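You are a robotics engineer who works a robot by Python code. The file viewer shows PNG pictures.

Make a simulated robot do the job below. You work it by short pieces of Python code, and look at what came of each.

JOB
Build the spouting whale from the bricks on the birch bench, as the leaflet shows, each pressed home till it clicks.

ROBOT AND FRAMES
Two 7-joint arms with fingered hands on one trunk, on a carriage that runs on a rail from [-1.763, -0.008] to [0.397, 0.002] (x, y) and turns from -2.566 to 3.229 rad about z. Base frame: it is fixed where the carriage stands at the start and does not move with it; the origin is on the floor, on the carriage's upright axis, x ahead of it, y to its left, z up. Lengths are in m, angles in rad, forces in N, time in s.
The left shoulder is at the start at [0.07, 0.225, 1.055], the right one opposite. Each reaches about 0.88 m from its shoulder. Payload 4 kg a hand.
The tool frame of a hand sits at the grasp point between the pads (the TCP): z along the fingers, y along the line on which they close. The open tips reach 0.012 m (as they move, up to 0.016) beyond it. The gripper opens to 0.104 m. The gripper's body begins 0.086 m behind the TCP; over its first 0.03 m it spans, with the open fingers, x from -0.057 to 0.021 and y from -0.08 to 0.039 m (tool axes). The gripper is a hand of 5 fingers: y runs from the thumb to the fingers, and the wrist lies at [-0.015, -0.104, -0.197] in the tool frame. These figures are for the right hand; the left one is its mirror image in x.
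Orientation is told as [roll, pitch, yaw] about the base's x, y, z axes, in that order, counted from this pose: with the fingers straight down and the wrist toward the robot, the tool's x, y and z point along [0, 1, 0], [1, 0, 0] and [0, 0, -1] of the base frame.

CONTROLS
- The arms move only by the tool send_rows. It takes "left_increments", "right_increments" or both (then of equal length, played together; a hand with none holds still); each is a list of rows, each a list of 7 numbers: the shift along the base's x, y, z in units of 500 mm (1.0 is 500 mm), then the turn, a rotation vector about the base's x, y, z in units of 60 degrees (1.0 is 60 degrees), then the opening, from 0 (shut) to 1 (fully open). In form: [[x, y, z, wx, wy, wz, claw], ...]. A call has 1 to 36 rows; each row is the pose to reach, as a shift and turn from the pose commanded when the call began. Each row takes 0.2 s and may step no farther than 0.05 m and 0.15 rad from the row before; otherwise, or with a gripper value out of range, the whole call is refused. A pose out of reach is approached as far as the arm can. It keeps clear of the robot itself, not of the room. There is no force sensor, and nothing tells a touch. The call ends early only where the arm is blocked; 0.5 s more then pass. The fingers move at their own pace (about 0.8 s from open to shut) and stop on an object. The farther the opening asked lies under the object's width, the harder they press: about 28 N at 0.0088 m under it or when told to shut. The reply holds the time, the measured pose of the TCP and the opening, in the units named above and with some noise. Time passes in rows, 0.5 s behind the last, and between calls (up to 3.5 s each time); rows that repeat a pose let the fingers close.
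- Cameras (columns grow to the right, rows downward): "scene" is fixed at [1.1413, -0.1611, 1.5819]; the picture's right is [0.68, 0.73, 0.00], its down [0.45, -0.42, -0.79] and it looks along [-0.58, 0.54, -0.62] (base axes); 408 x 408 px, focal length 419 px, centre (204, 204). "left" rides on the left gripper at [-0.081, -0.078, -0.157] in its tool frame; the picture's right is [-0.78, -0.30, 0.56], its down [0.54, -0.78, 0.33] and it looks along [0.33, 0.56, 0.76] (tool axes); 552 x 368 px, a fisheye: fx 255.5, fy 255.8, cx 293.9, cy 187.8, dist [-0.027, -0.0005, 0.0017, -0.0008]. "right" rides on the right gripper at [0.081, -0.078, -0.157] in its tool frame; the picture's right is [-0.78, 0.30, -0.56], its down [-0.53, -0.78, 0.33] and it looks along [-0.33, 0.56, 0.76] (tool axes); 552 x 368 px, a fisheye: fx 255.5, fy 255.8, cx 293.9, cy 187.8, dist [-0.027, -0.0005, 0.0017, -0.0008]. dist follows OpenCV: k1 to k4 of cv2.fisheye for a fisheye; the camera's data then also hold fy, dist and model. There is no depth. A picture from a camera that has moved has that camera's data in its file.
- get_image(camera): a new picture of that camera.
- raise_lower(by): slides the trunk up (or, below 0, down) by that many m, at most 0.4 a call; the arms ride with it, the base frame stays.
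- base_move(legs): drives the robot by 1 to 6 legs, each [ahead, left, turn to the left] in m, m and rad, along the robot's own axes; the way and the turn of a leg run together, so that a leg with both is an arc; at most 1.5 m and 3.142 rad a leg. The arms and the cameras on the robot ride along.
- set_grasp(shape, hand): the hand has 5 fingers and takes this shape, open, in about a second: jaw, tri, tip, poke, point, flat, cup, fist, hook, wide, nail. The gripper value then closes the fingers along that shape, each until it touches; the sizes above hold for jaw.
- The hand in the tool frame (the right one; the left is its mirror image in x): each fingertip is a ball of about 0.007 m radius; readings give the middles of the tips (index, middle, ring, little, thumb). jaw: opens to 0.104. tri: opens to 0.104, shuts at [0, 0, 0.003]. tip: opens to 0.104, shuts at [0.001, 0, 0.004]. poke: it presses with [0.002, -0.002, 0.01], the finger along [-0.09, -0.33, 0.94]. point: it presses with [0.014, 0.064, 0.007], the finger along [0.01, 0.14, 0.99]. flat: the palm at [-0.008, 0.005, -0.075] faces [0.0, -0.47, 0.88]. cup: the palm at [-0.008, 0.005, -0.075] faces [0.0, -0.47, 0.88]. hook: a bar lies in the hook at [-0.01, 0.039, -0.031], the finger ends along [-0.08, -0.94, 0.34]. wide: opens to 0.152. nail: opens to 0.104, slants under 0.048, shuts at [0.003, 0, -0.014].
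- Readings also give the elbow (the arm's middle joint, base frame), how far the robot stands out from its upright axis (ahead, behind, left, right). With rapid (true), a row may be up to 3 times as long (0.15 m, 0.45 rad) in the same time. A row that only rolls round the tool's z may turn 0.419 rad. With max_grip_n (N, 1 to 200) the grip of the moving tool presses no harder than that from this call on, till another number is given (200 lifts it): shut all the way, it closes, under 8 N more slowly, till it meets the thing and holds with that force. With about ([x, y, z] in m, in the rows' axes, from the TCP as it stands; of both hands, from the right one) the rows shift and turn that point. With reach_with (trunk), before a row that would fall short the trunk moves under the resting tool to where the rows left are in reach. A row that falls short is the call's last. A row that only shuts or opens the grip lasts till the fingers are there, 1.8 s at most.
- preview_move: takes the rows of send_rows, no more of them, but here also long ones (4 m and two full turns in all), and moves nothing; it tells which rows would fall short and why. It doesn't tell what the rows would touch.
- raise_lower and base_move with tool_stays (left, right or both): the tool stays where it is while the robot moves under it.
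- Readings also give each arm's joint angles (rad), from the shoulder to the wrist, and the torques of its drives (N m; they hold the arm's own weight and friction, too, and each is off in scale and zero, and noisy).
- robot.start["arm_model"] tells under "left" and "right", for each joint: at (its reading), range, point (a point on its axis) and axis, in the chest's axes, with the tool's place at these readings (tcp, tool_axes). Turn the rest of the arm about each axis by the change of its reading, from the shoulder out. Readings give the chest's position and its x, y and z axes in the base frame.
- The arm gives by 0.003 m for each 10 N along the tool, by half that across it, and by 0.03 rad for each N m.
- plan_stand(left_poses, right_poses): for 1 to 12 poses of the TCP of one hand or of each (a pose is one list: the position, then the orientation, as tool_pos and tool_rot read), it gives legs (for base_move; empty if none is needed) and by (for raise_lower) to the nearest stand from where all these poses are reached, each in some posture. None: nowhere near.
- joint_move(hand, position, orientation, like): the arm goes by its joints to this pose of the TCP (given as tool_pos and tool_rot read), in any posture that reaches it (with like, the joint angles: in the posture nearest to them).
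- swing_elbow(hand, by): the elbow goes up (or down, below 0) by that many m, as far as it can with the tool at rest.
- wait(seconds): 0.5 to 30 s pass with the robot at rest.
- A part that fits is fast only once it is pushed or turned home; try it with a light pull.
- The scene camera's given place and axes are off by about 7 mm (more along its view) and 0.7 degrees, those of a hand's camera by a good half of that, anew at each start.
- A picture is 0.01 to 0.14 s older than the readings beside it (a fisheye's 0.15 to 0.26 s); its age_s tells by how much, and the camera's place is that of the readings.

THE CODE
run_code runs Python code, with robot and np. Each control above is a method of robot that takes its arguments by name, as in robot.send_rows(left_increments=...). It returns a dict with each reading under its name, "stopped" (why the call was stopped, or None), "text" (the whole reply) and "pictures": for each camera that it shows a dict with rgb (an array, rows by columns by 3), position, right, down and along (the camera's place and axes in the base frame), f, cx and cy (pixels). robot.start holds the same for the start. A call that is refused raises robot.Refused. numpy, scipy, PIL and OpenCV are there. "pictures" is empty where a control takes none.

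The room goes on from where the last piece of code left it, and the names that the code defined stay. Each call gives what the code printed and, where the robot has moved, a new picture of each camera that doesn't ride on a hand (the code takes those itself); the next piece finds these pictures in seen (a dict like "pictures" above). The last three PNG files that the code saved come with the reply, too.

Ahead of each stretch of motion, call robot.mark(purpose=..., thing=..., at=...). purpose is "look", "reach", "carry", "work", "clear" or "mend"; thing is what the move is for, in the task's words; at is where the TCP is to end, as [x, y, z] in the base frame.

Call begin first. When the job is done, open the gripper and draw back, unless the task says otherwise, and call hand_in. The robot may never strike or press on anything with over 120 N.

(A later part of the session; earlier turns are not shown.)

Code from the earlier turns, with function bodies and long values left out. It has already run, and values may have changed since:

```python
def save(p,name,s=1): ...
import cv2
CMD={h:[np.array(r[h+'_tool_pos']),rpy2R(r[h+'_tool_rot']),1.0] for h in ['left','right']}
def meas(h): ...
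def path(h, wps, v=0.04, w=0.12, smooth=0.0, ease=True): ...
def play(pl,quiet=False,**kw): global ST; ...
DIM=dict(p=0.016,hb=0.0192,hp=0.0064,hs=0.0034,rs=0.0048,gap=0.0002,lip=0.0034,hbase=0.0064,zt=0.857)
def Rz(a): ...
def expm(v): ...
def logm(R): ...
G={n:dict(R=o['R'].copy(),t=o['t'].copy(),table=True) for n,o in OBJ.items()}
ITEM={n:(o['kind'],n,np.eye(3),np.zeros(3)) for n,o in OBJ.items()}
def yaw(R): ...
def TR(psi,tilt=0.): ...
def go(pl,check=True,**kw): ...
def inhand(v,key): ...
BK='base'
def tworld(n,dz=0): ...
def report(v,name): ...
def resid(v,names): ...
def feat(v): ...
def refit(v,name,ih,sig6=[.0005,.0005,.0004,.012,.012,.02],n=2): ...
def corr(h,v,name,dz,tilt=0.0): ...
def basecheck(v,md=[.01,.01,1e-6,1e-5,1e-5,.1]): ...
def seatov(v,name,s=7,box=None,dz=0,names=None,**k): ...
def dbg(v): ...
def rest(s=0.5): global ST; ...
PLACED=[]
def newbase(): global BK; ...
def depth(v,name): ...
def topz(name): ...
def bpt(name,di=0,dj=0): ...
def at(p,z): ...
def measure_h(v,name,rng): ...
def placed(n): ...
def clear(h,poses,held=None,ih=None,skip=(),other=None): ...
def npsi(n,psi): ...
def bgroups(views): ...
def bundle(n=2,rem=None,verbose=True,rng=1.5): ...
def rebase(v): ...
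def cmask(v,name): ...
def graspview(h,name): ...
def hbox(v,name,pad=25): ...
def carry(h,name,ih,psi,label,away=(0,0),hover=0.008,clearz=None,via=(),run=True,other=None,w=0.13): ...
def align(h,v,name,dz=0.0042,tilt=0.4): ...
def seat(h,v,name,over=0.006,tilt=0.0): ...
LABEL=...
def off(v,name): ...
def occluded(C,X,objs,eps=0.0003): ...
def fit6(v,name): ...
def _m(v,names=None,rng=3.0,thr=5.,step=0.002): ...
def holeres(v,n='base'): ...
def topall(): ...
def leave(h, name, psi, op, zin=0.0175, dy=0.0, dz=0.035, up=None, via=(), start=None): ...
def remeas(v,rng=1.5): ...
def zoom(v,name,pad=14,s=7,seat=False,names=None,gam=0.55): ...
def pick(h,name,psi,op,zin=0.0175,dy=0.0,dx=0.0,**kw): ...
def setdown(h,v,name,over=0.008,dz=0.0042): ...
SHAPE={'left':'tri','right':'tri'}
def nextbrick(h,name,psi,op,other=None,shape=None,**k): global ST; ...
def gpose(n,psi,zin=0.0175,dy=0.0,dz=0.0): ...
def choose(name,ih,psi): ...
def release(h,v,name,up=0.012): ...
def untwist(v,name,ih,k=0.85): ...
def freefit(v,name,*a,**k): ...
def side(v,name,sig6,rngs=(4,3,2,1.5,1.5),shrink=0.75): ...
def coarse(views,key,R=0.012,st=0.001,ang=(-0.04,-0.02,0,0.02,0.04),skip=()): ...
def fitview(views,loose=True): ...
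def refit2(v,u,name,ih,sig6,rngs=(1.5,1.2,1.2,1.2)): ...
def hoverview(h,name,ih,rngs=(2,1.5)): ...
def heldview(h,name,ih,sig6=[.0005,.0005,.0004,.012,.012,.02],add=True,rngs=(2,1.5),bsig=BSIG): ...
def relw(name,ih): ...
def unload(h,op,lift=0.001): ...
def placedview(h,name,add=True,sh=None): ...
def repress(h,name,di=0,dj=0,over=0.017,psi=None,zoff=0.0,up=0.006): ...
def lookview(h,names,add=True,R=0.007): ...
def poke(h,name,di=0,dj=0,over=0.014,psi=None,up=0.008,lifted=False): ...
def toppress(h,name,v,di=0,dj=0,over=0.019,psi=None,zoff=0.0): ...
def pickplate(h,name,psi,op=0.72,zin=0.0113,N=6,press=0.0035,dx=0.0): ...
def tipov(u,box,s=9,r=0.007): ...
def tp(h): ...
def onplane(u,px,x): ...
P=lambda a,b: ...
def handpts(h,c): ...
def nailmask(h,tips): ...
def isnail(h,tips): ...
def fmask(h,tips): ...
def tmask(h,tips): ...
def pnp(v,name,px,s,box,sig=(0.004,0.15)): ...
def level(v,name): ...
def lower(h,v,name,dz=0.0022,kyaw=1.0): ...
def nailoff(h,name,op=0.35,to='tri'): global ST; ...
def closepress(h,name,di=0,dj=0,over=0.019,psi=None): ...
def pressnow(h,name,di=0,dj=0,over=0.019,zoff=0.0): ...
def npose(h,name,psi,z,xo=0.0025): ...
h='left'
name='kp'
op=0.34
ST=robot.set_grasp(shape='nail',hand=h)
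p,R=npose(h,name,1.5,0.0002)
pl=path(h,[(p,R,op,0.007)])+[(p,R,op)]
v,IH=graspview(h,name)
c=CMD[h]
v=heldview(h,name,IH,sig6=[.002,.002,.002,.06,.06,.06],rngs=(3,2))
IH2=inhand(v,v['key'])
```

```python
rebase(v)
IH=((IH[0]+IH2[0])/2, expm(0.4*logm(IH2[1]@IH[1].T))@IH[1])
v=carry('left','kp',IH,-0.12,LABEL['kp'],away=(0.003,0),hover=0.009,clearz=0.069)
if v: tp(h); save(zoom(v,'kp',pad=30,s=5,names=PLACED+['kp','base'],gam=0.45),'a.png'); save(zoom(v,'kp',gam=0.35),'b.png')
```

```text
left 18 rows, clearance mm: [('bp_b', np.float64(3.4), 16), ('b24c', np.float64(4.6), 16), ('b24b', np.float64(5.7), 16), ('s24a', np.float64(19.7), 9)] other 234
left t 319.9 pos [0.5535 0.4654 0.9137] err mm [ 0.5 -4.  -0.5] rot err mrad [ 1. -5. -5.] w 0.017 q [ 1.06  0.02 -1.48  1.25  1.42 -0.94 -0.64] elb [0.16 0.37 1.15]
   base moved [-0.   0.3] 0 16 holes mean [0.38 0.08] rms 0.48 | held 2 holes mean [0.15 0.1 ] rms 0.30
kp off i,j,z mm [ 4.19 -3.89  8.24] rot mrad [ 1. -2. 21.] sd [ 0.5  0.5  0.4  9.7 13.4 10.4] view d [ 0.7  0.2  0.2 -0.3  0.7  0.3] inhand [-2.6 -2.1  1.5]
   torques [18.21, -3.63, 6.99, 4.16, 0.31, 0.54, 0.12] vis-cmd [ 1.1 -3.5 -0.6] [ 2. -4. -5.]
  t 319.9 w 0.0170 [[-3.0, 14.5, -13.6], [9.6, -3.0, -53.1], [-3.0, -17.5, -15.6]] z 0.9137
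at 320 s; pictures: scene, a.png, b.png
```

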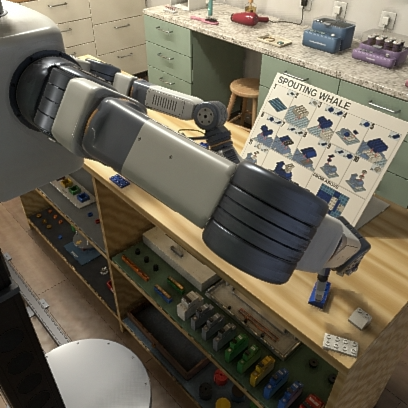

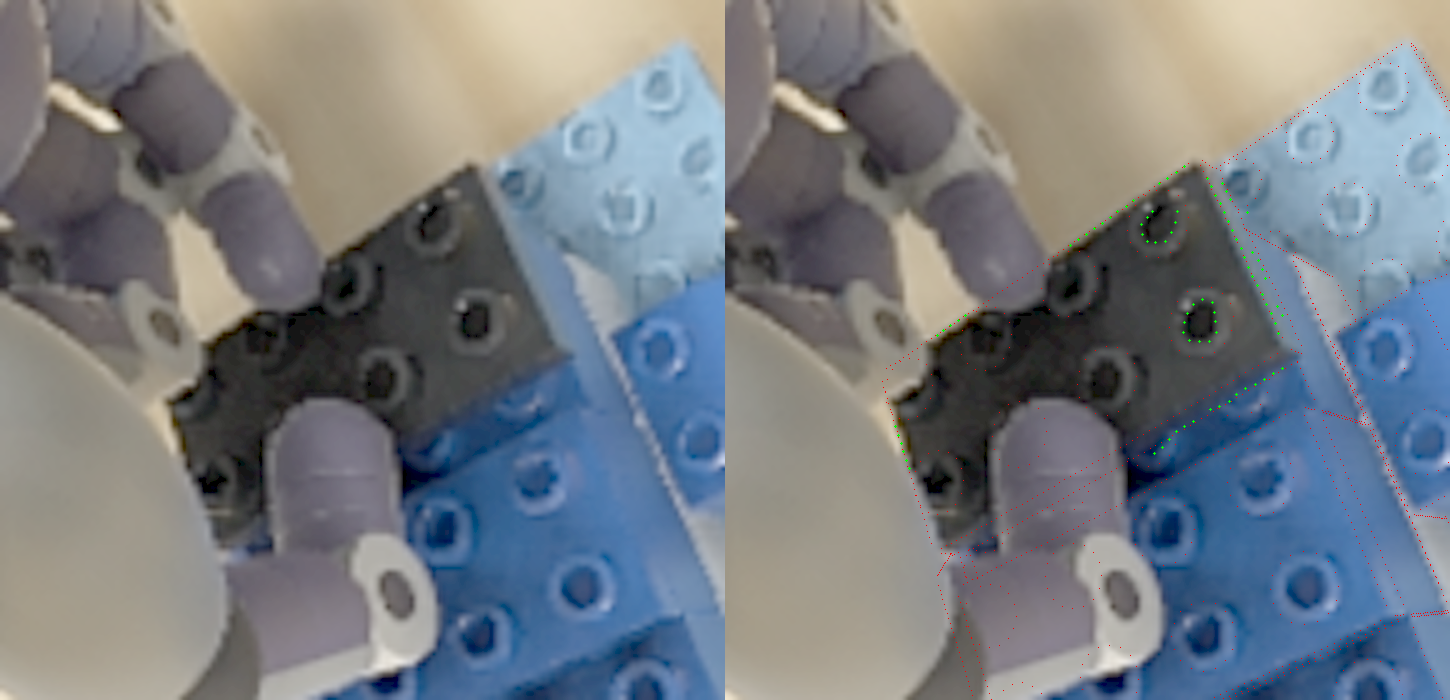

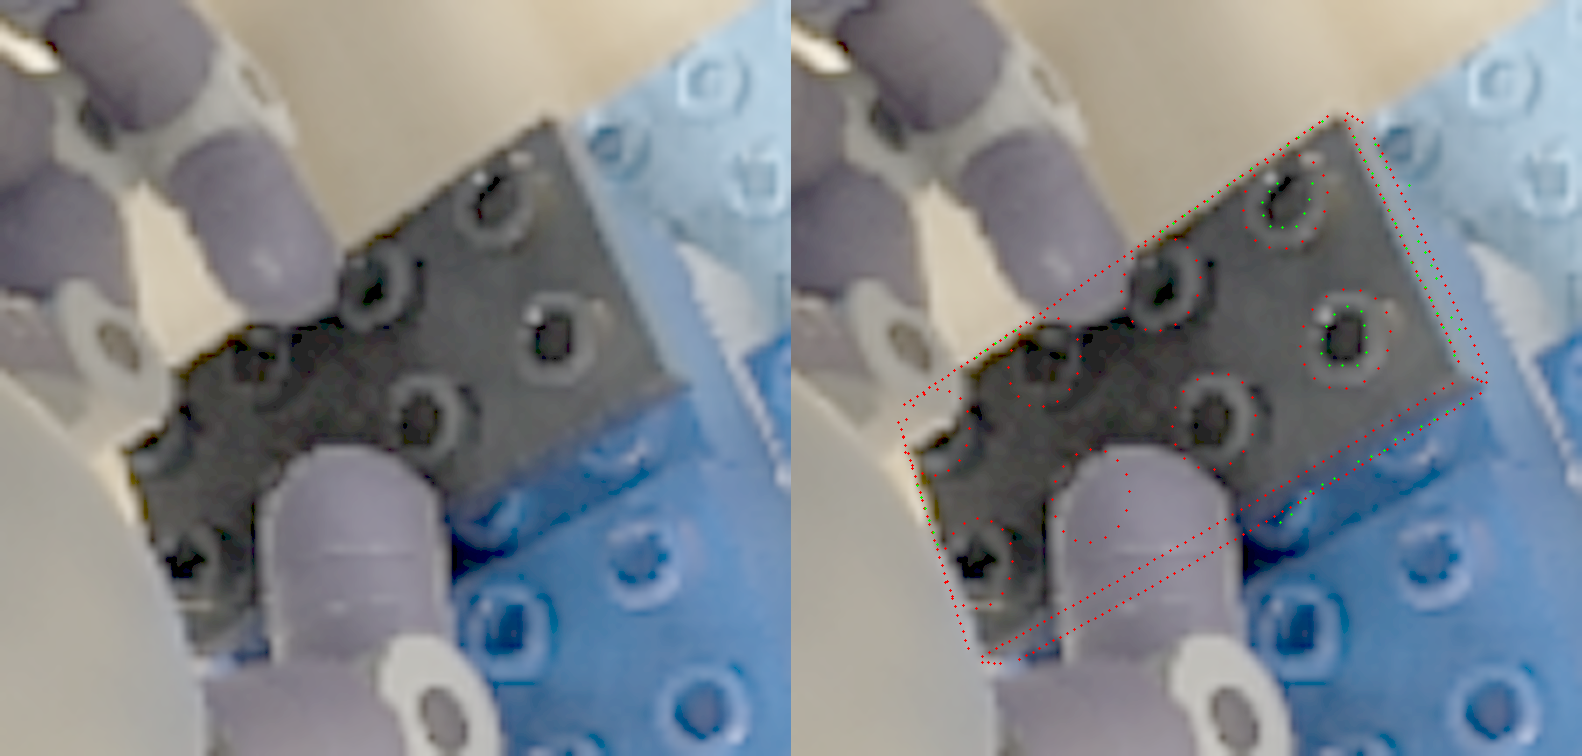

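```python
v=align(h,v,name,dz=0.0058,tilt=0.0); tp(h)
save(zoom(v,'kp',pad=20,s=6,gam=0.4,names=PLACED+['kp']),'a.png')
```

```text
base moved [ 0.1 -0.1] 0 17 holes mean [0.3  0.13] rms 0.45 | held 1 holes mean [-0.18 -0.17] rms 0.25
kp off i,j,z mm [-1.44  0.33  6.  ] rot mrad [1. 2. 1.] sd [ 0.5  0.5  0.4  9.9 13.6 11.1] view d [-0.   0.  -0.8 -0.3  1.5 -0.5] inhand [-2.6 -2.2  1.6]
   torques [18.02, -4.51, 6.77, 4.22, 0.37, 0.52, 0.07] vis-cmd [-1.3  0.4  0.3] [ 1. -0.  4.]
  t 321.2 w 0.0170 [[-3.0, 14.5, -13.6], [9.6, -3.0, -53.1], [-3.0, -17.5, -15.6]] z 0.9120
at 321 s; pictures: scene, a.png
```

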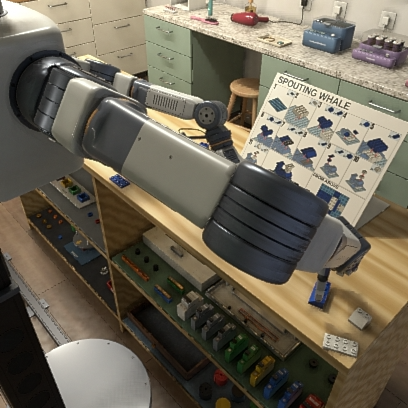

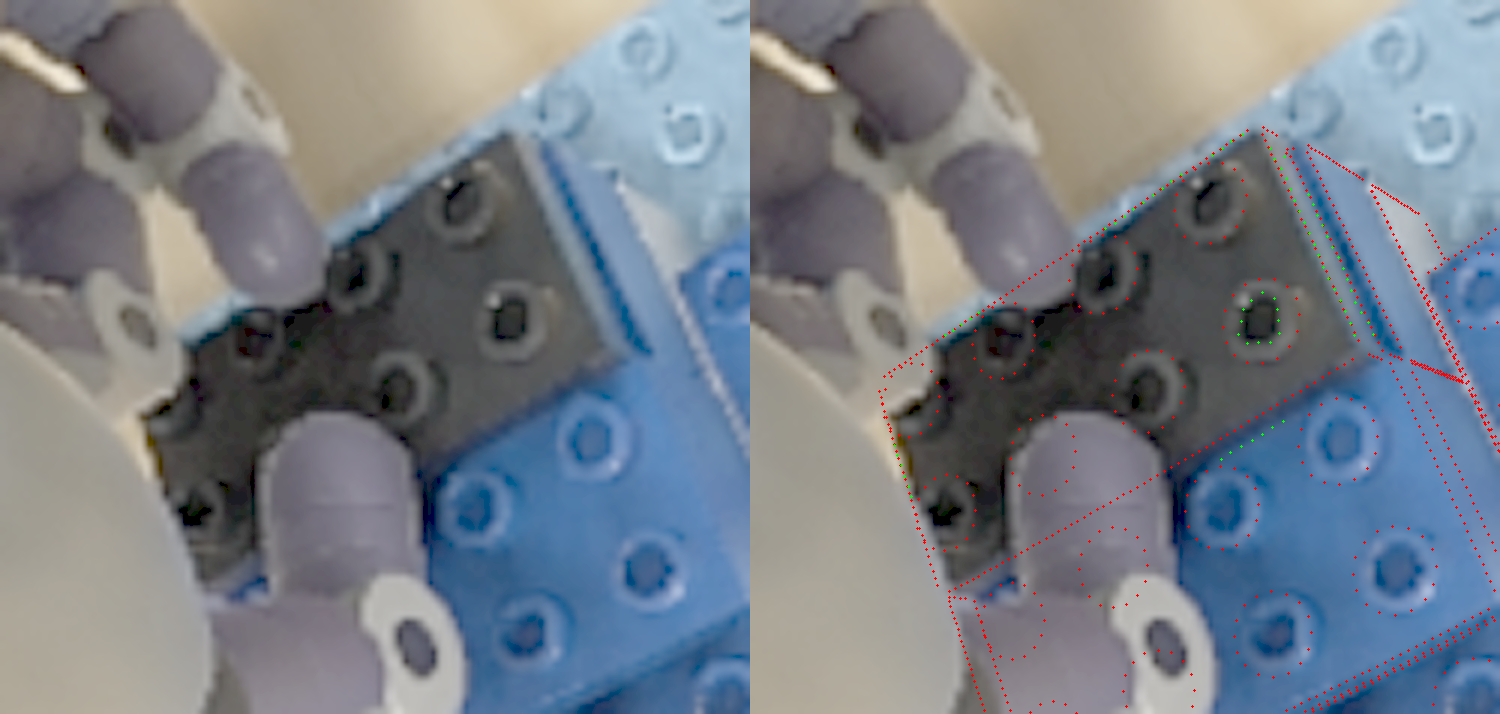

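```python
ih=inhand(v,v['key']); p,R=corr(h,v,name,0.0062,0.0); p=p+G[BK]['R']@np.array([0.0003,0,0])
play({h:[(p,R,0)]},quiet=True); rest(); v=hoverview(h,name,ih); tp(h)
save(zoom(v,'kp',pad=20,s=6,gam=0.4,names=PLACED+['kp']),'a.png')
```

```text
base moved [-0.  0.] -1 17 holes mean [0.35 0.12] rms 0.44 | held 2 holes mean [0.28 0.42] rms 0.62
kp off i,j,z mm [0.31 0.4  5.87] rot mrad [-10.  -1. -28.] sd [ 0.5  0.5  0.4 11.2 13.8 11.1] view d [ 0.5  0.4  0.9 -0.3  0.6  0.7] inhand [-2.7 -2.2  1.7]
   torques [17.61, -4.12, 6.59, 4.16, 0.22, 0.52, 0.12] vis-cmd [ 0.   0.5 -0.3] [ 0. -0.  1.]
  t 322.4 w 0.0157 [[-2.7, 13.7, -13.5], [9.0, -3.3, -55.4], [-2.3, -17.9, -14.5]] z 0.9104
at 322 s; pictures: scene, a.png
```

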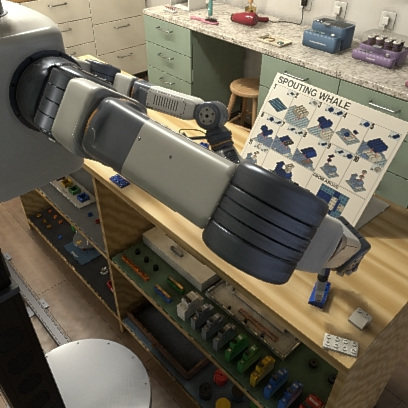

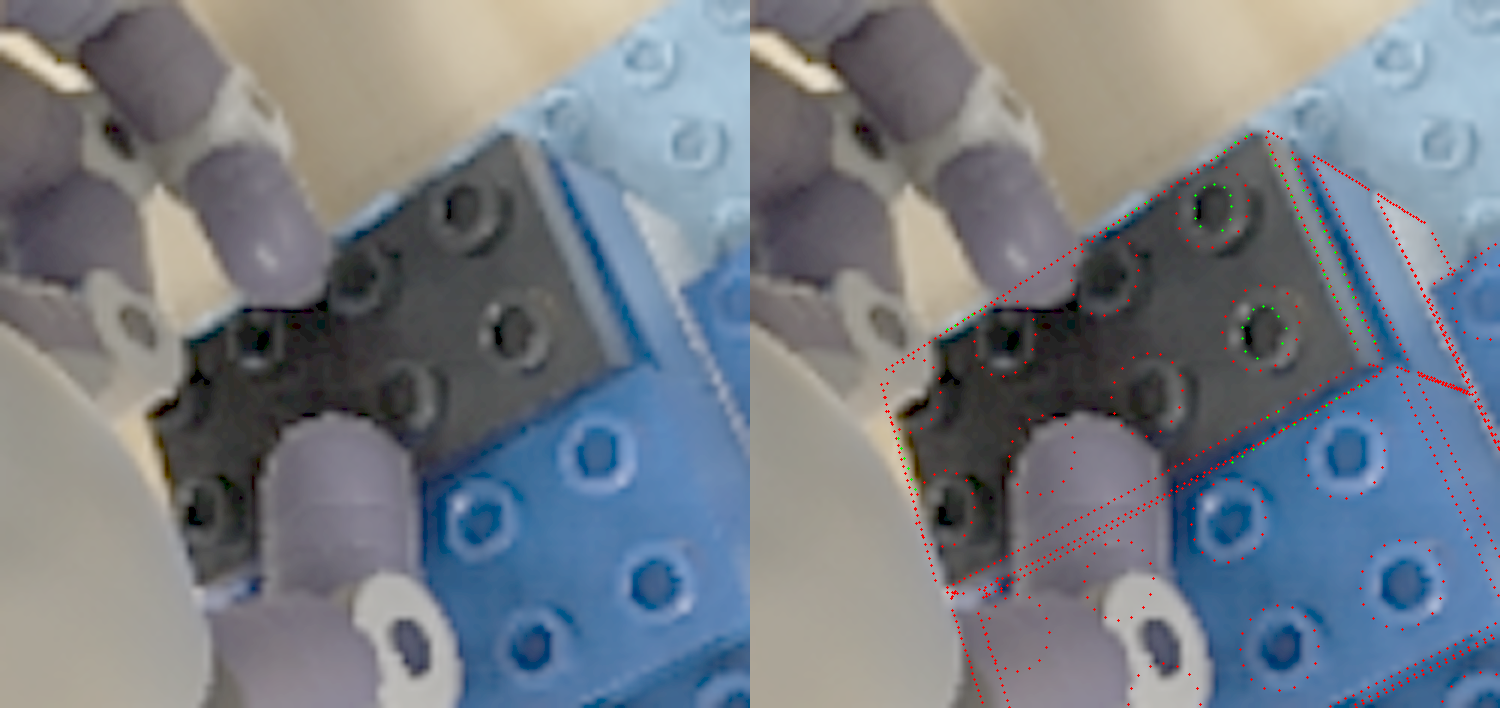

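```python
ih=level(v,name); p,R=corr(h,v,name,0.0,0.0); p=p+G[BK]['R']@np.array([0.0002,0,0])
play({h:[(p+[0,0,d],R,0) for d in (0.0065,0.0065,0.004,0.002,0.001)]},quiet=True); rest(); tp(h)
v=heldview(h,name,ih,sig6=[.001,.001,.001,.04,.04,.04],rngs=(3,2)); report(v,name); dbg(v)
save(zoom(v,'kp',pad=20,s=6,gam=0.4,names=PLACED+['kp']),'a.png')
```

```text
t 324.1 w 0.0172 [[-2.7, 13.7, -13.5], [8.9, -2.5, -56.3], [-1.4, -17.2, -15.4]] z 0.9087
   base moved [-0.   0.2] 0 17 holes mean [0.43 0.07] rms 0.52 | held no holes
kp off i,j,z mm [0.73 0.66 4.33] rot mrad [-13. -37. -14.] sd [ 0.6  0.7  0.7 27.8 31.8 17.4] view d [-0.1 -0.5  0.4 -0.3  1.2 -0.9] inhand [-2.6 -2.1  1. ]
   torques [15.08, -3.62, 4.64, 3.05, 0.03, 0.39, 0.02] vis-cmd [0.4 0.6 2.7] [ 1. -2. -5.]
at 324 s; pictures: scene, a.png
```

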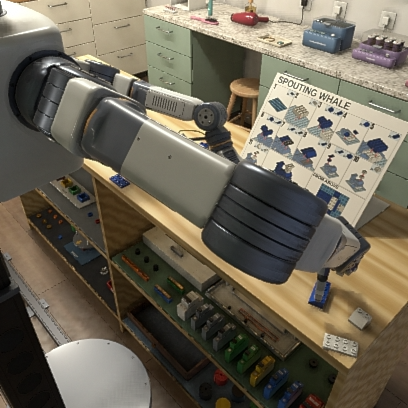

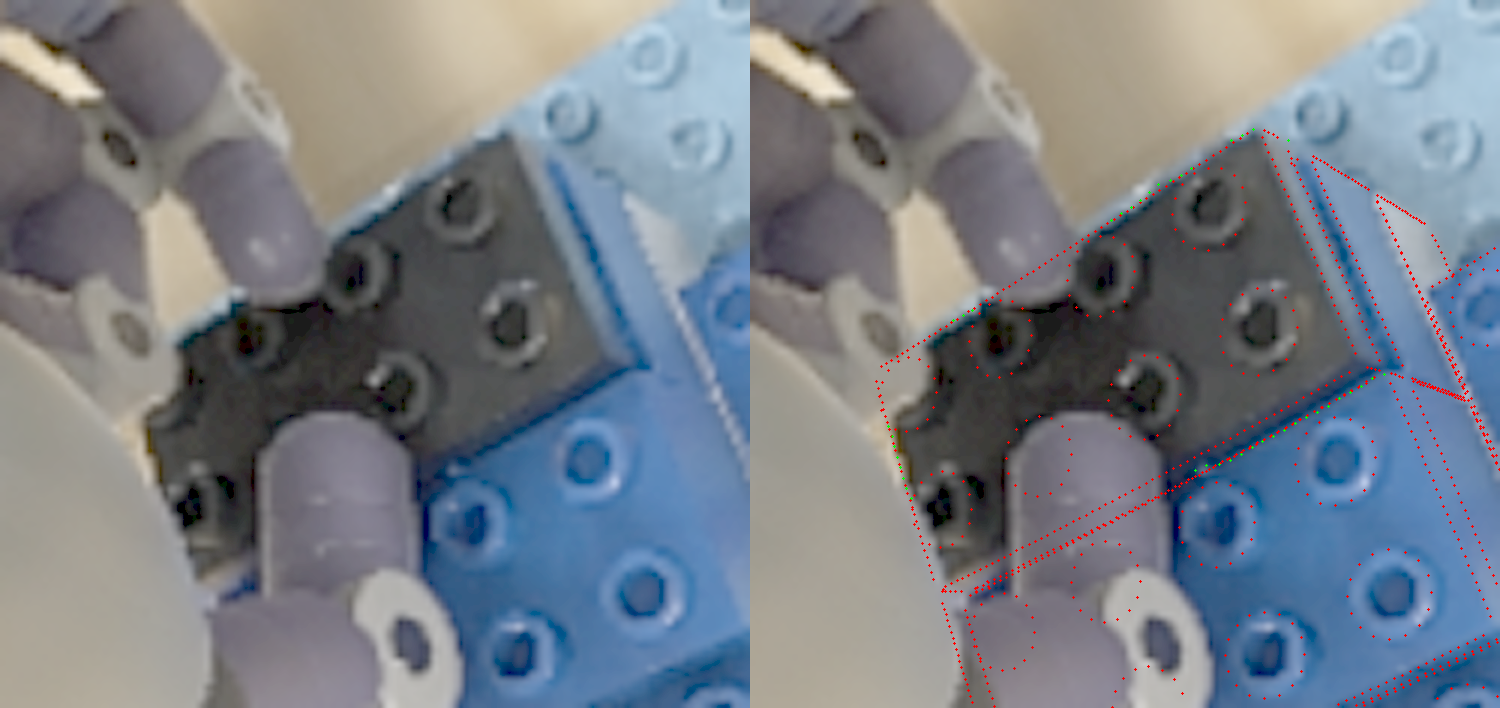

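```python
c=CMD[h]; d=G[BK]['R']@np.array([-0.0009,-0.0007,0]); R=Rz(0.012)@c[1]; p=c[0]+d
play({h:[(c[0]+[0,0,0.0025],c[1],0),(p+[0,0,0.003],R,0),(p+[0,0,0.003],R,0),(p+[0,0,0.001],R,0),(p-[0,0,0.0005],R,0)]},quiet=True); rest(); tp(h)
v=heldview(h,name,ih,sig6=[.001,.001,.001,.04,.04,.04],rngs=(3,2)); report(v,name); dbg(v)
save(zoom(v,'kp',pad=20,s=6,gam=0.4,names=PLACED+['kp']),'a.png')
```

```text
t 325.9 w 0.0172 [[-3.4, 15.6, -14.4], [8.9, -2.5, -56.3], [-1.4, -17.2, -15.4]] z 0.9082
   base moved [-0.4  0.6] 2 17 holes mean [0.31 0.12] rms 0.43 | held 1 holes mean [-0.59  0.9 ] rms 1.08
kp off i,j,z mm [-0.13 -0.81  3.33] rot mrad [23. -7. 11.] sd [ 0.6  0.5  0.7 16.8 33.4 12.4] view d [-0.1 -0.5  0.1 -1.1  1.9  0.2] inhand [-3.2 -1.5  1. ]
   torques [14.82, -3.17, 4.49, 2.82, 0.02, 0.28, 0.03] vis-cmd [-0.5  1.2  2.2] [-2. -2. -5.]
at 326 s; pictures: scene, a.png
```

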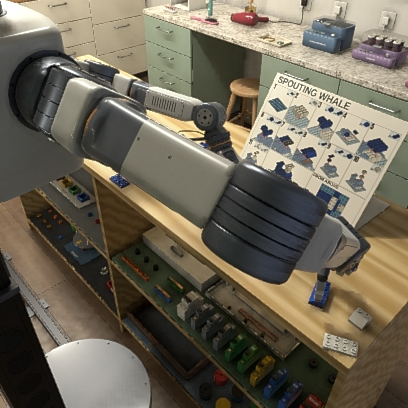

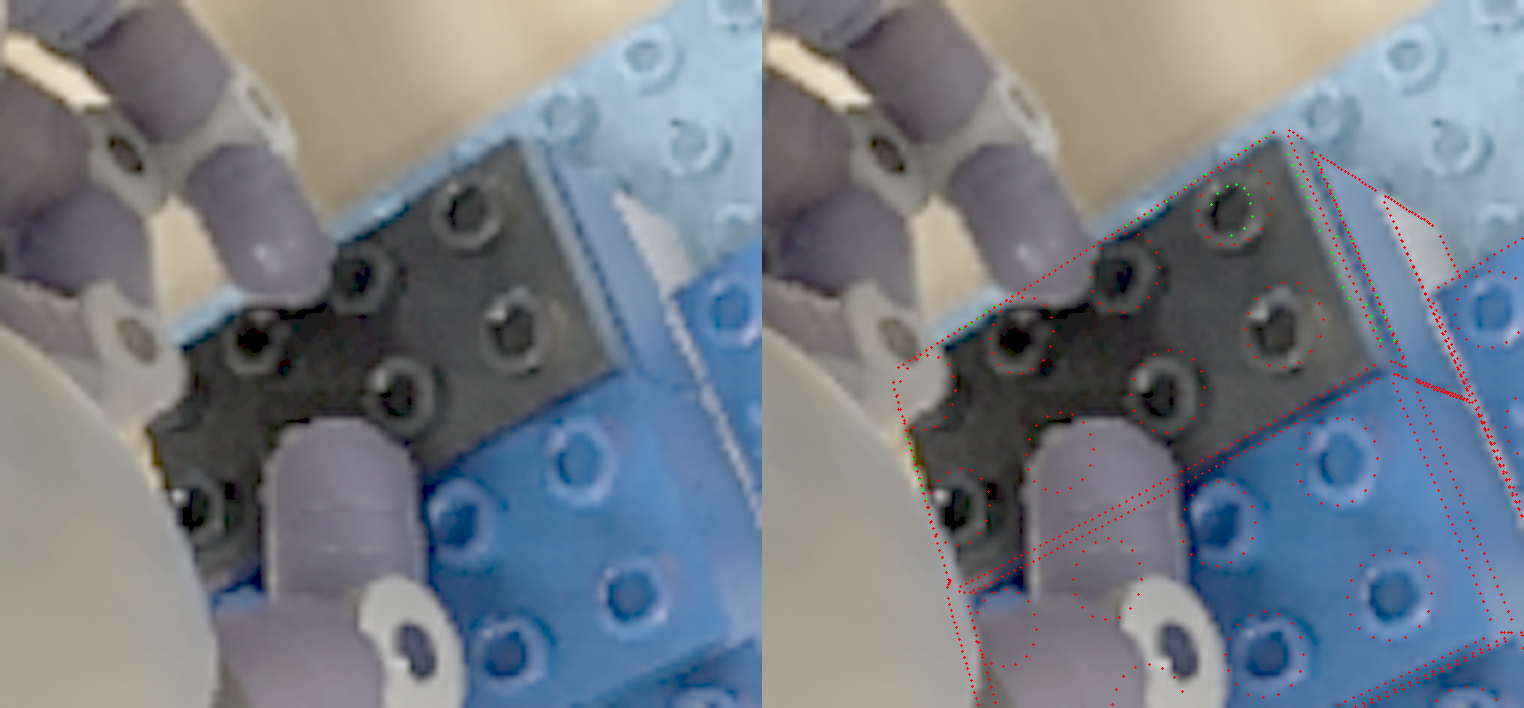

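```python
def nailoff(h,name,op=0.26,to='tri',psi=None):
    global ST
    c=CMD[h]; z0=max(meas(h)[0][2],c[0][2]); zu=topz(name)+0.0027+0.021; q=bpt(name); Rp=c[1] if psi is None else TR(psi)
    robot.mark(purpose="work",thing=LABEL[name],at=list(at(q,topz(name)+0.011)))
    pl=[(at(c[0],z0-0.0005),c[1],0),(at(c[0],z0-0.0005),c[1],op),(at(c[0],z0+0.006),c[1],op),(at(c[0],z0+0.016),c[1],op+0.03),(at(q,zu),Rp,op+0.1)]
    play({h:pl},quiet=True,max_grip_n=200)
    ST=robot.set_grasp(shape=to,hand=h); SHAPE[h]=to; CMD[h][2]=1.0
    u=placedview(h,name); dbg(u); rebase(u); return u
def shutpress(h,name,di=0,dj=0,over=0.019):
    c=CMD[h]; play({h:[(c[0],c[1],0.0)]},quiet=True); tp(h)
    if ST[h+'_gripper_width']>0.004: print('not shut'); return None
    return pressnow(h,name,di,dj,over)
v=nailoff(h,name,psi=yaw(G[BK]['R']))
save(zoom(v,'kp',pad=20,s=7,gam=0.4,names=PLACED+['kp']),'a.png')
```

```text
base moved [-0.5  0.2] 0 17 holes mean [0.19 0.16] rms 0.37
kp off i,j,z mm [-0.14  0.16  3.17] rot mrad [ 14. -23.   3.] sd [ 1.1  1.   1.8 19.6 24.8 11.4] view d [-0.2 -0.1 -0.1 -1.2  1.5  0.1] inhand [ 0.9 -0.4 29.8]
   depth: centre 3.18 corners {(-16, 32): 3.2, (16, 32): 4.0, (-16, -32): 2.4, (16, -32): 3.1} sd [ 0.3  9.1 17.8]
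   torques [17.98, -3.95, 7.29, 4.11, 0.33, 0.56, 0.06] vis-cmd [-0.2 -0.4 -1.5] [-4.  4. -3.]
at 329 s; pictures: scene, a.png
```

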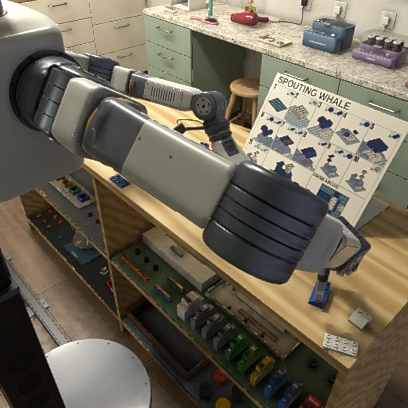

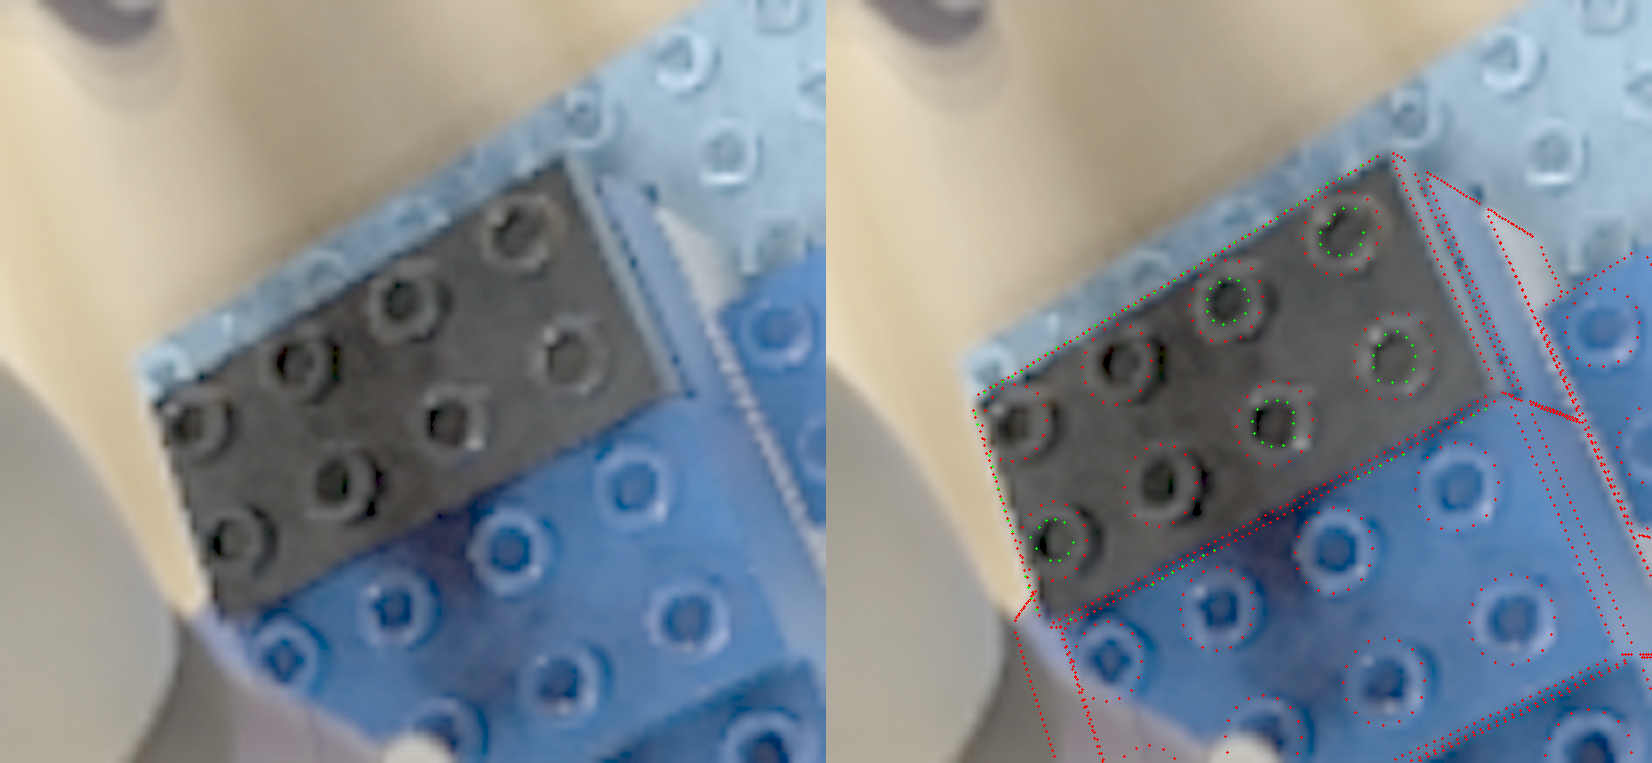

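```python
v=shutpress(h,name,di=-0.003,dj=0.001,over=0.0195)
if v: save(zoom(v,'kp',pad=20,s=7,gam=0.4,seat=True,names=PLACED+['kp']),'a.png')
```

```text
t 336.8 w 0.0208 [[-8.2, 48.1, 5.4], [9.3, 3.9, 4.1], [-0.9, -4.6, 2.5]] z 0.9366
not shut
at 337 s; pictures: scene
```

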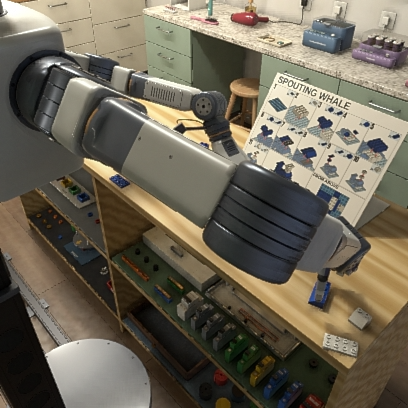

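```python
print(ST['text'][:1800])
r=robot.get_image(camera='left'); a=r['pictures']['left']['rgb']; save(cv2.resize(a[110:330,180:400],None,fx=5,fy=5,interpolation=cv2.INTER_CUBIC),'a.png')
r=robot.get_image(camera='right'); a=r['pictures']['right']['rgb']; save(cv2.resize(a[0:100,60:240],None,fx=6,fy=6,interpolation=cv2.INTER_CUBIC),'b.png')
```

```text
time_s: 336.8
left_tool_pos: [0.5479, 0.4679, 0.9366]
left_tool_rot: [-0.003, 0.002, -0.116]
left_gripper_width: 0.0208
left_shape: tri
left_fingertips: [[-0.0082, 0.0481, 0.0054], [0.0093, 0.0039, 0.0041], [0.0253, -0.0071, -0.0544], [0.0372, -0.0077, -0.0616], [-0.0009, -0.0046, 0.0025]]
left_joint angles: [1.098, 0.047, -1.473, 1.307, 1.44, -0.958, -0.592]
left_joint torques: [18.01, -3.81, 7.17, 3.83, 0.34, 0.58, 0.08]
left_elbow: [0.1545, 0.3632, 1.1607]
right_tool_pos: [0.8782, 0.4287, 0.9124]
right_tool_rot: [0.001, 0.004, 1.925]
right_gripper_width: 0.0791
right_shape: tri
right_fingertips: [[0.0087, 0.047, 0.004], [-0.0094, 0.0472, 0.0031], [-0.0249, -0.0064, -0.0546], [-0.0354, -0.0078, -0.0614], [0.0007, -0.049, 0.003]]
right_joint angles: [0.962, 1.637, -1.656, 1.744, 1.887, -0.269, -0.538]
right_joint torques: [5.85, 10.78, 5.63, 0.14, 0.18, 0.46, 0.02]
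right_elbow: [0.9502, 0.0892, 1.3124]
left joints allow a turn about the tool's z of: [0.873, -2.094]
trunk travel left (down, up): [-0.81, 0.13]
robot x, y, heading: [0.3876, -0.0011, 1.609]
stands out: [0.544, 0.228, 2.375, 0.624]
chest position: [0.3899, 0.0009, 1.3143]
chest axes: [[-0.0387, 0.9992, 0.0], [-0.9992, -0.0387, 0.0], [0.0, 0.0, 1.0]]
at 340 s; pictures: a.png, b.png
```

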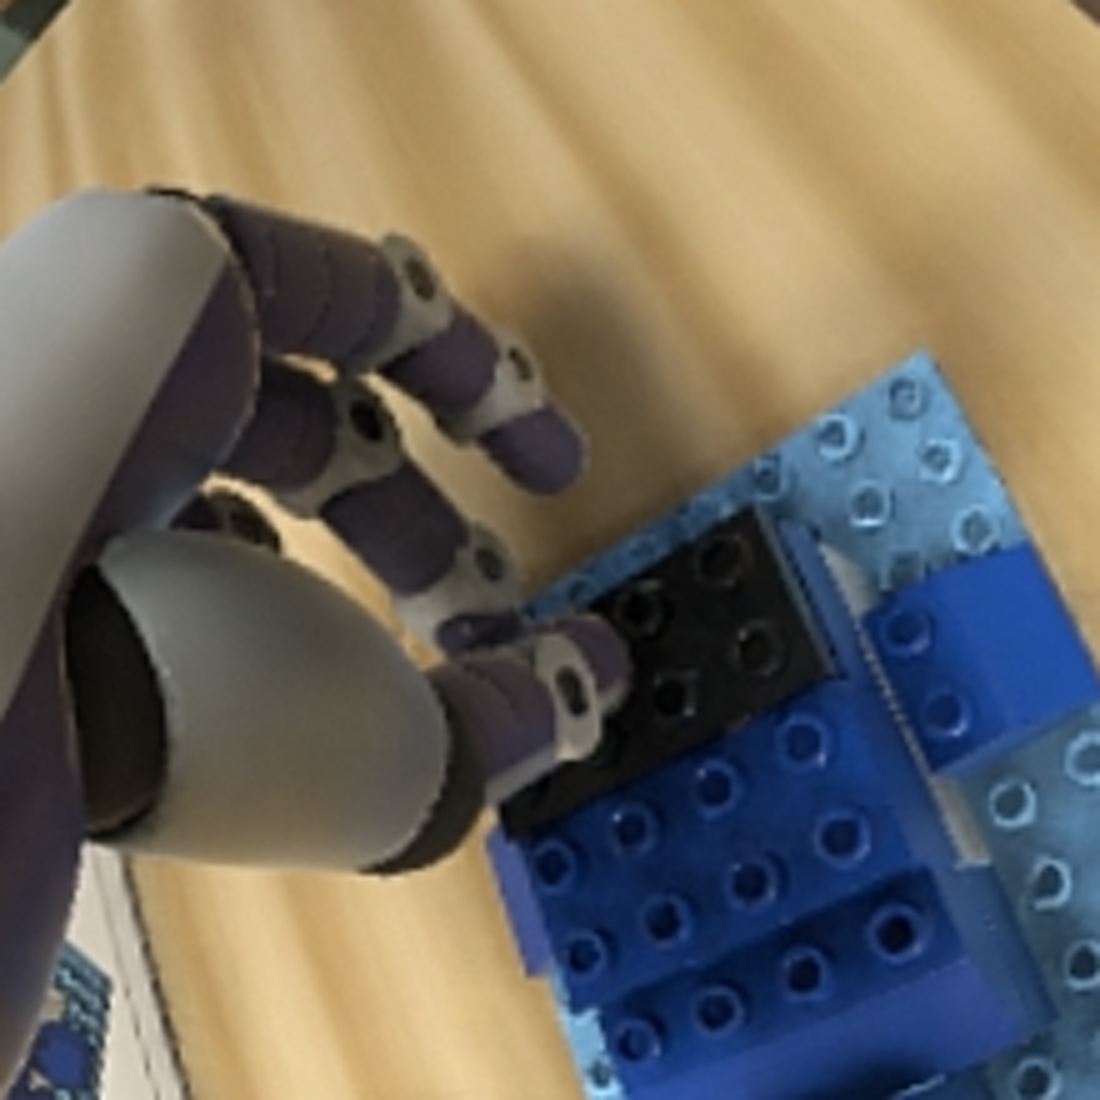

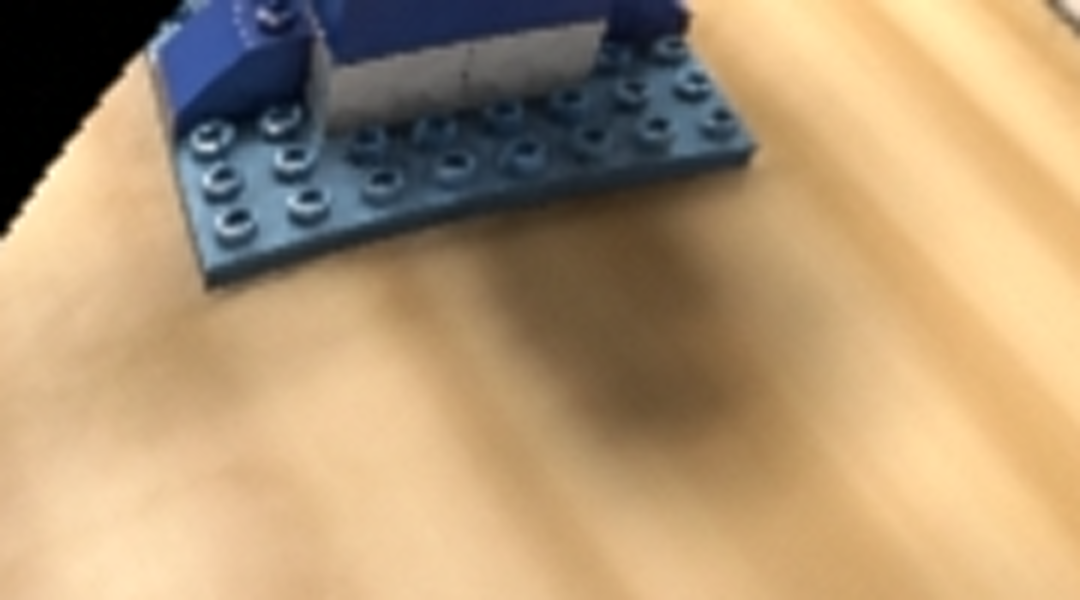

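```python
robot.mark(purpose="mend",thing=LABEL[name],at=list(at(bpt(name),topz(name)+0.011)))
c=CMD[h]; play({h:[(c[0],c[1],0.82)]},quiet=True); tp(h)
play({h:[(c[0],c[1],0.4),(c[0],c[1],0.0)]},quiet=True); tp(h)
```

```text
t 340.7 w 0.0857 [[-7.8, 50.0, 3.9], [9.2, 49.0, 4.7], [0.7, -51.8, 2.5]] z 0.9366
  t 344.2 w 0.0000 [[-8.3, 2.1, 4.6], [9.2, 1.2, 2.4], [0.0, -2.4, 1.6]] z 0.9366
at 344 s; pictures: scene
```

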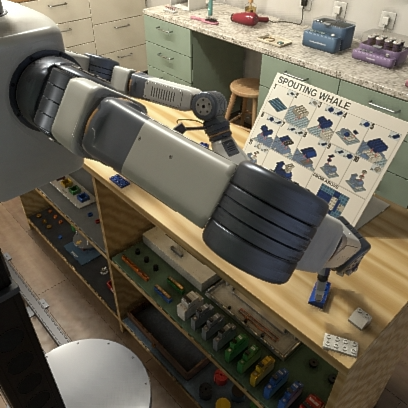

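```python
v=pressnow(h,name,di=-0.003,dj=0.001,over=0.0195)
save(zoom(v,'kp',pad=20,s=7,gam=0.4,seat=True,names=PLACED+['kp']),'a.png')
```

```text
left t 346.2 pos [0.5445 0.4702 0.9241] err mm [ 0.2 -0.1 17.9] rot err mrad [ 15. -11.   2.] w 0.0 q [ 1.07  0.04 -1.47  1.28  1.43 -0.93 -0.63] elb [0.16 0.36 1.16]
   tips [[-8.0, 2.0, 5.0], [10.0, -1.0, 1.0], [-0.0, -1.0, 2.0]] force ~60 N
   base moved [ 0.1 -0.2] 2 16 holes mean [0.35 0.15] rms 0.48
kp off i,j,z mm [-0.6  -0.84  0.94] rot mrad [ -8. -29.   3.] sd [ 1.3  1.1  2.2 42.5 32.2 25.9] view d [ 0.8  0.   0.1 -1.2 -0.9 -0.6] inhand [-2.1  1.3 19.3]
   depth: centre 0.34 corners {(-16, 32): -0.3, (16, 32): 1.2, (-16, -32): -0.5, (16, -32): 1.0} sd [ 0.8 28.2 18.8]
   torques [5.59, 0.14, -3.78, -1.34, -1.15, -0.86, -0.09] vis-cmd [ 1.1 -0.2 18. ] [ 14. -12.   1.]
at 346 s; pictures: scene, a.png
```

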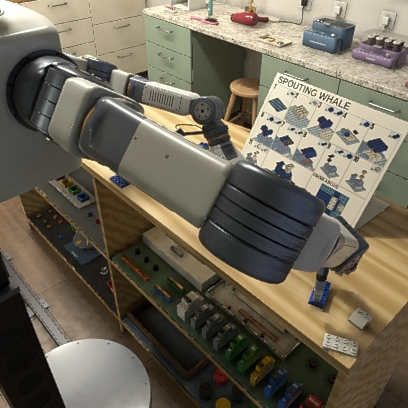

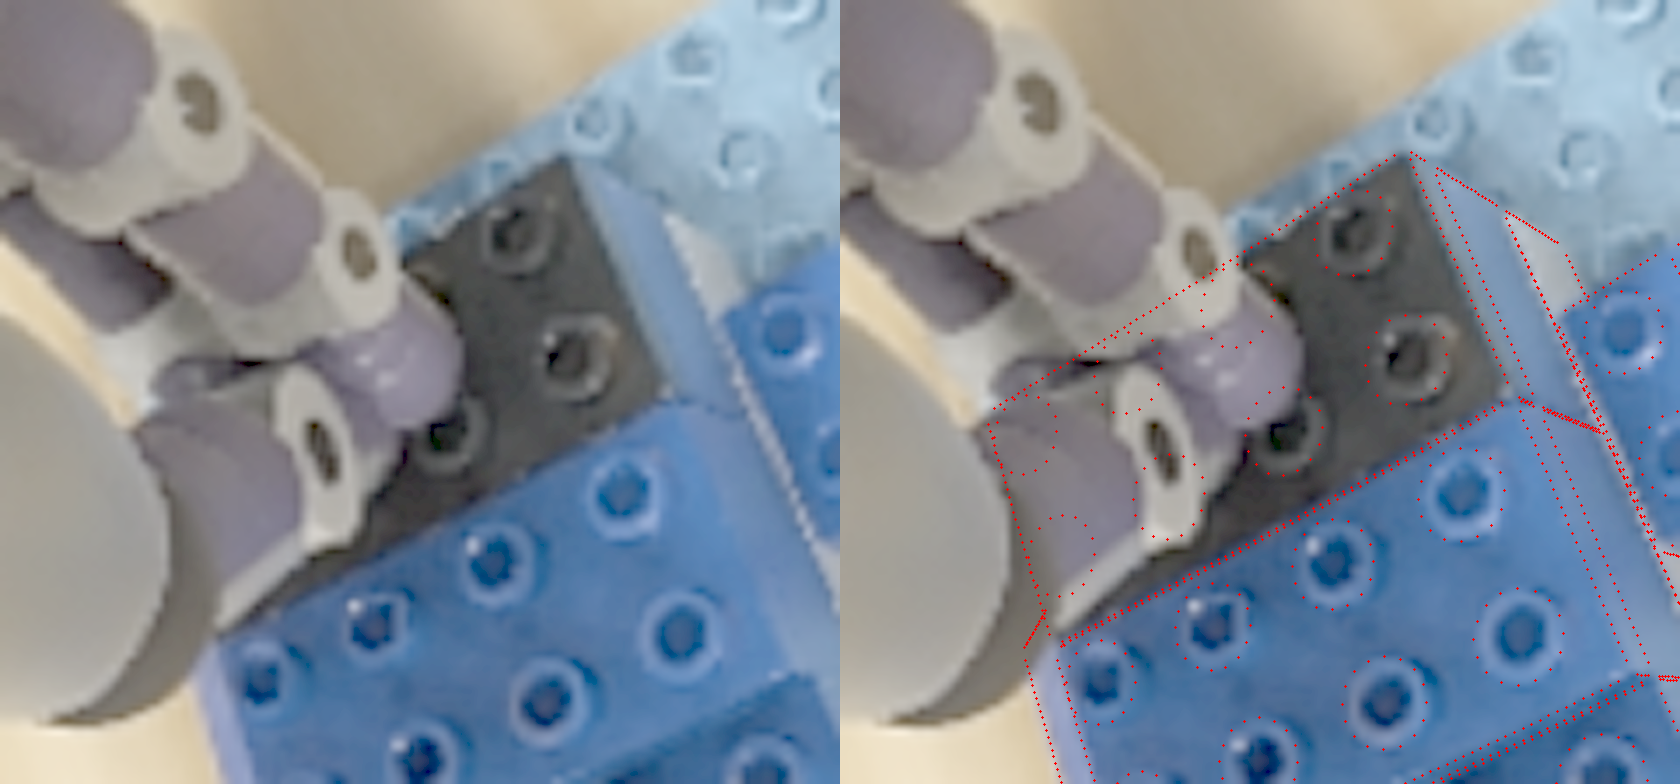

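```python
placed('kp')
vl=nextbrick('left','s24b',-0.276,0.78,zin=0.0165,dy=0.003)
if vl:
    save(zoom(vl,'base',pad=14,s=5,names=PLACED+['base']),'b.png')
    robot.mark(purpose="reach",thing=LABEL['s24c'],at=list(gpose('s24c',npsi('s24c',1.92),0.0165,0.002)[0]))
    v,IH=pick('right','s24c',1.92,0.78,zin=0.0165,dy=0.002)
    if v: save(zoom(v,'s24c'),'a.png')
```

```text
left 11 rows, clearance mm: [('kp', np.float64(5.4), 0), ('bp_b', np.float64(6.6), 0), ('b24c', np.float64(11.8), 0), ('b24b', np.float64(12.9), 0)] other 255
left t 349.6 pos [0.2551 0.4236 0.9106] err mm [-1.2 -1.7  0. ] rot err mrad [-1. -3. -1.] w 0.0826 q [ 0.97  0.8  -1.39  1.75  1.71 -1.05 -1.15] elb [-0.08  0.26  1.17]
view d [ 0.2 -0.5 -0.3  1.3 -0.1  0.3] base moved [0.3 0.3] 5 no holes {'s24b': ([0.0, -0.1], 3)}
right 5 rows, clearance mm: [('table', np.float64(4.5), 3), ('s24c', np.float64(7.0), 4), ('wp', np.float64(47.6), 3), ('ws', np.float64(50.2), 3)] other 497
right t 352.1 pos [0.8753 0.4316 0.8725] err mm [-1.3  2.8 -3.1] rot err mrad [ 3. -5. -0.] w 0.0536 q [ 0.91  1.56 -1.7   1.67  1.99 -0.17 -0.65] elb [0.95 0.11 1.3 ]
s24c moved [-0.9  1.6 -0. ] [-4.  0. -1.] inhand [ 1.4 -0.8 14.5] view d [-0.2 -0.4  0.7  0.4  0.3 -0.3] tips [[10.0, 35.0, 4.0], [-9.0, 36.0, 5.0], [-0.0, -37.0, 2.0]]
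at 352 s; pictures: scene, b.png, a.png
```

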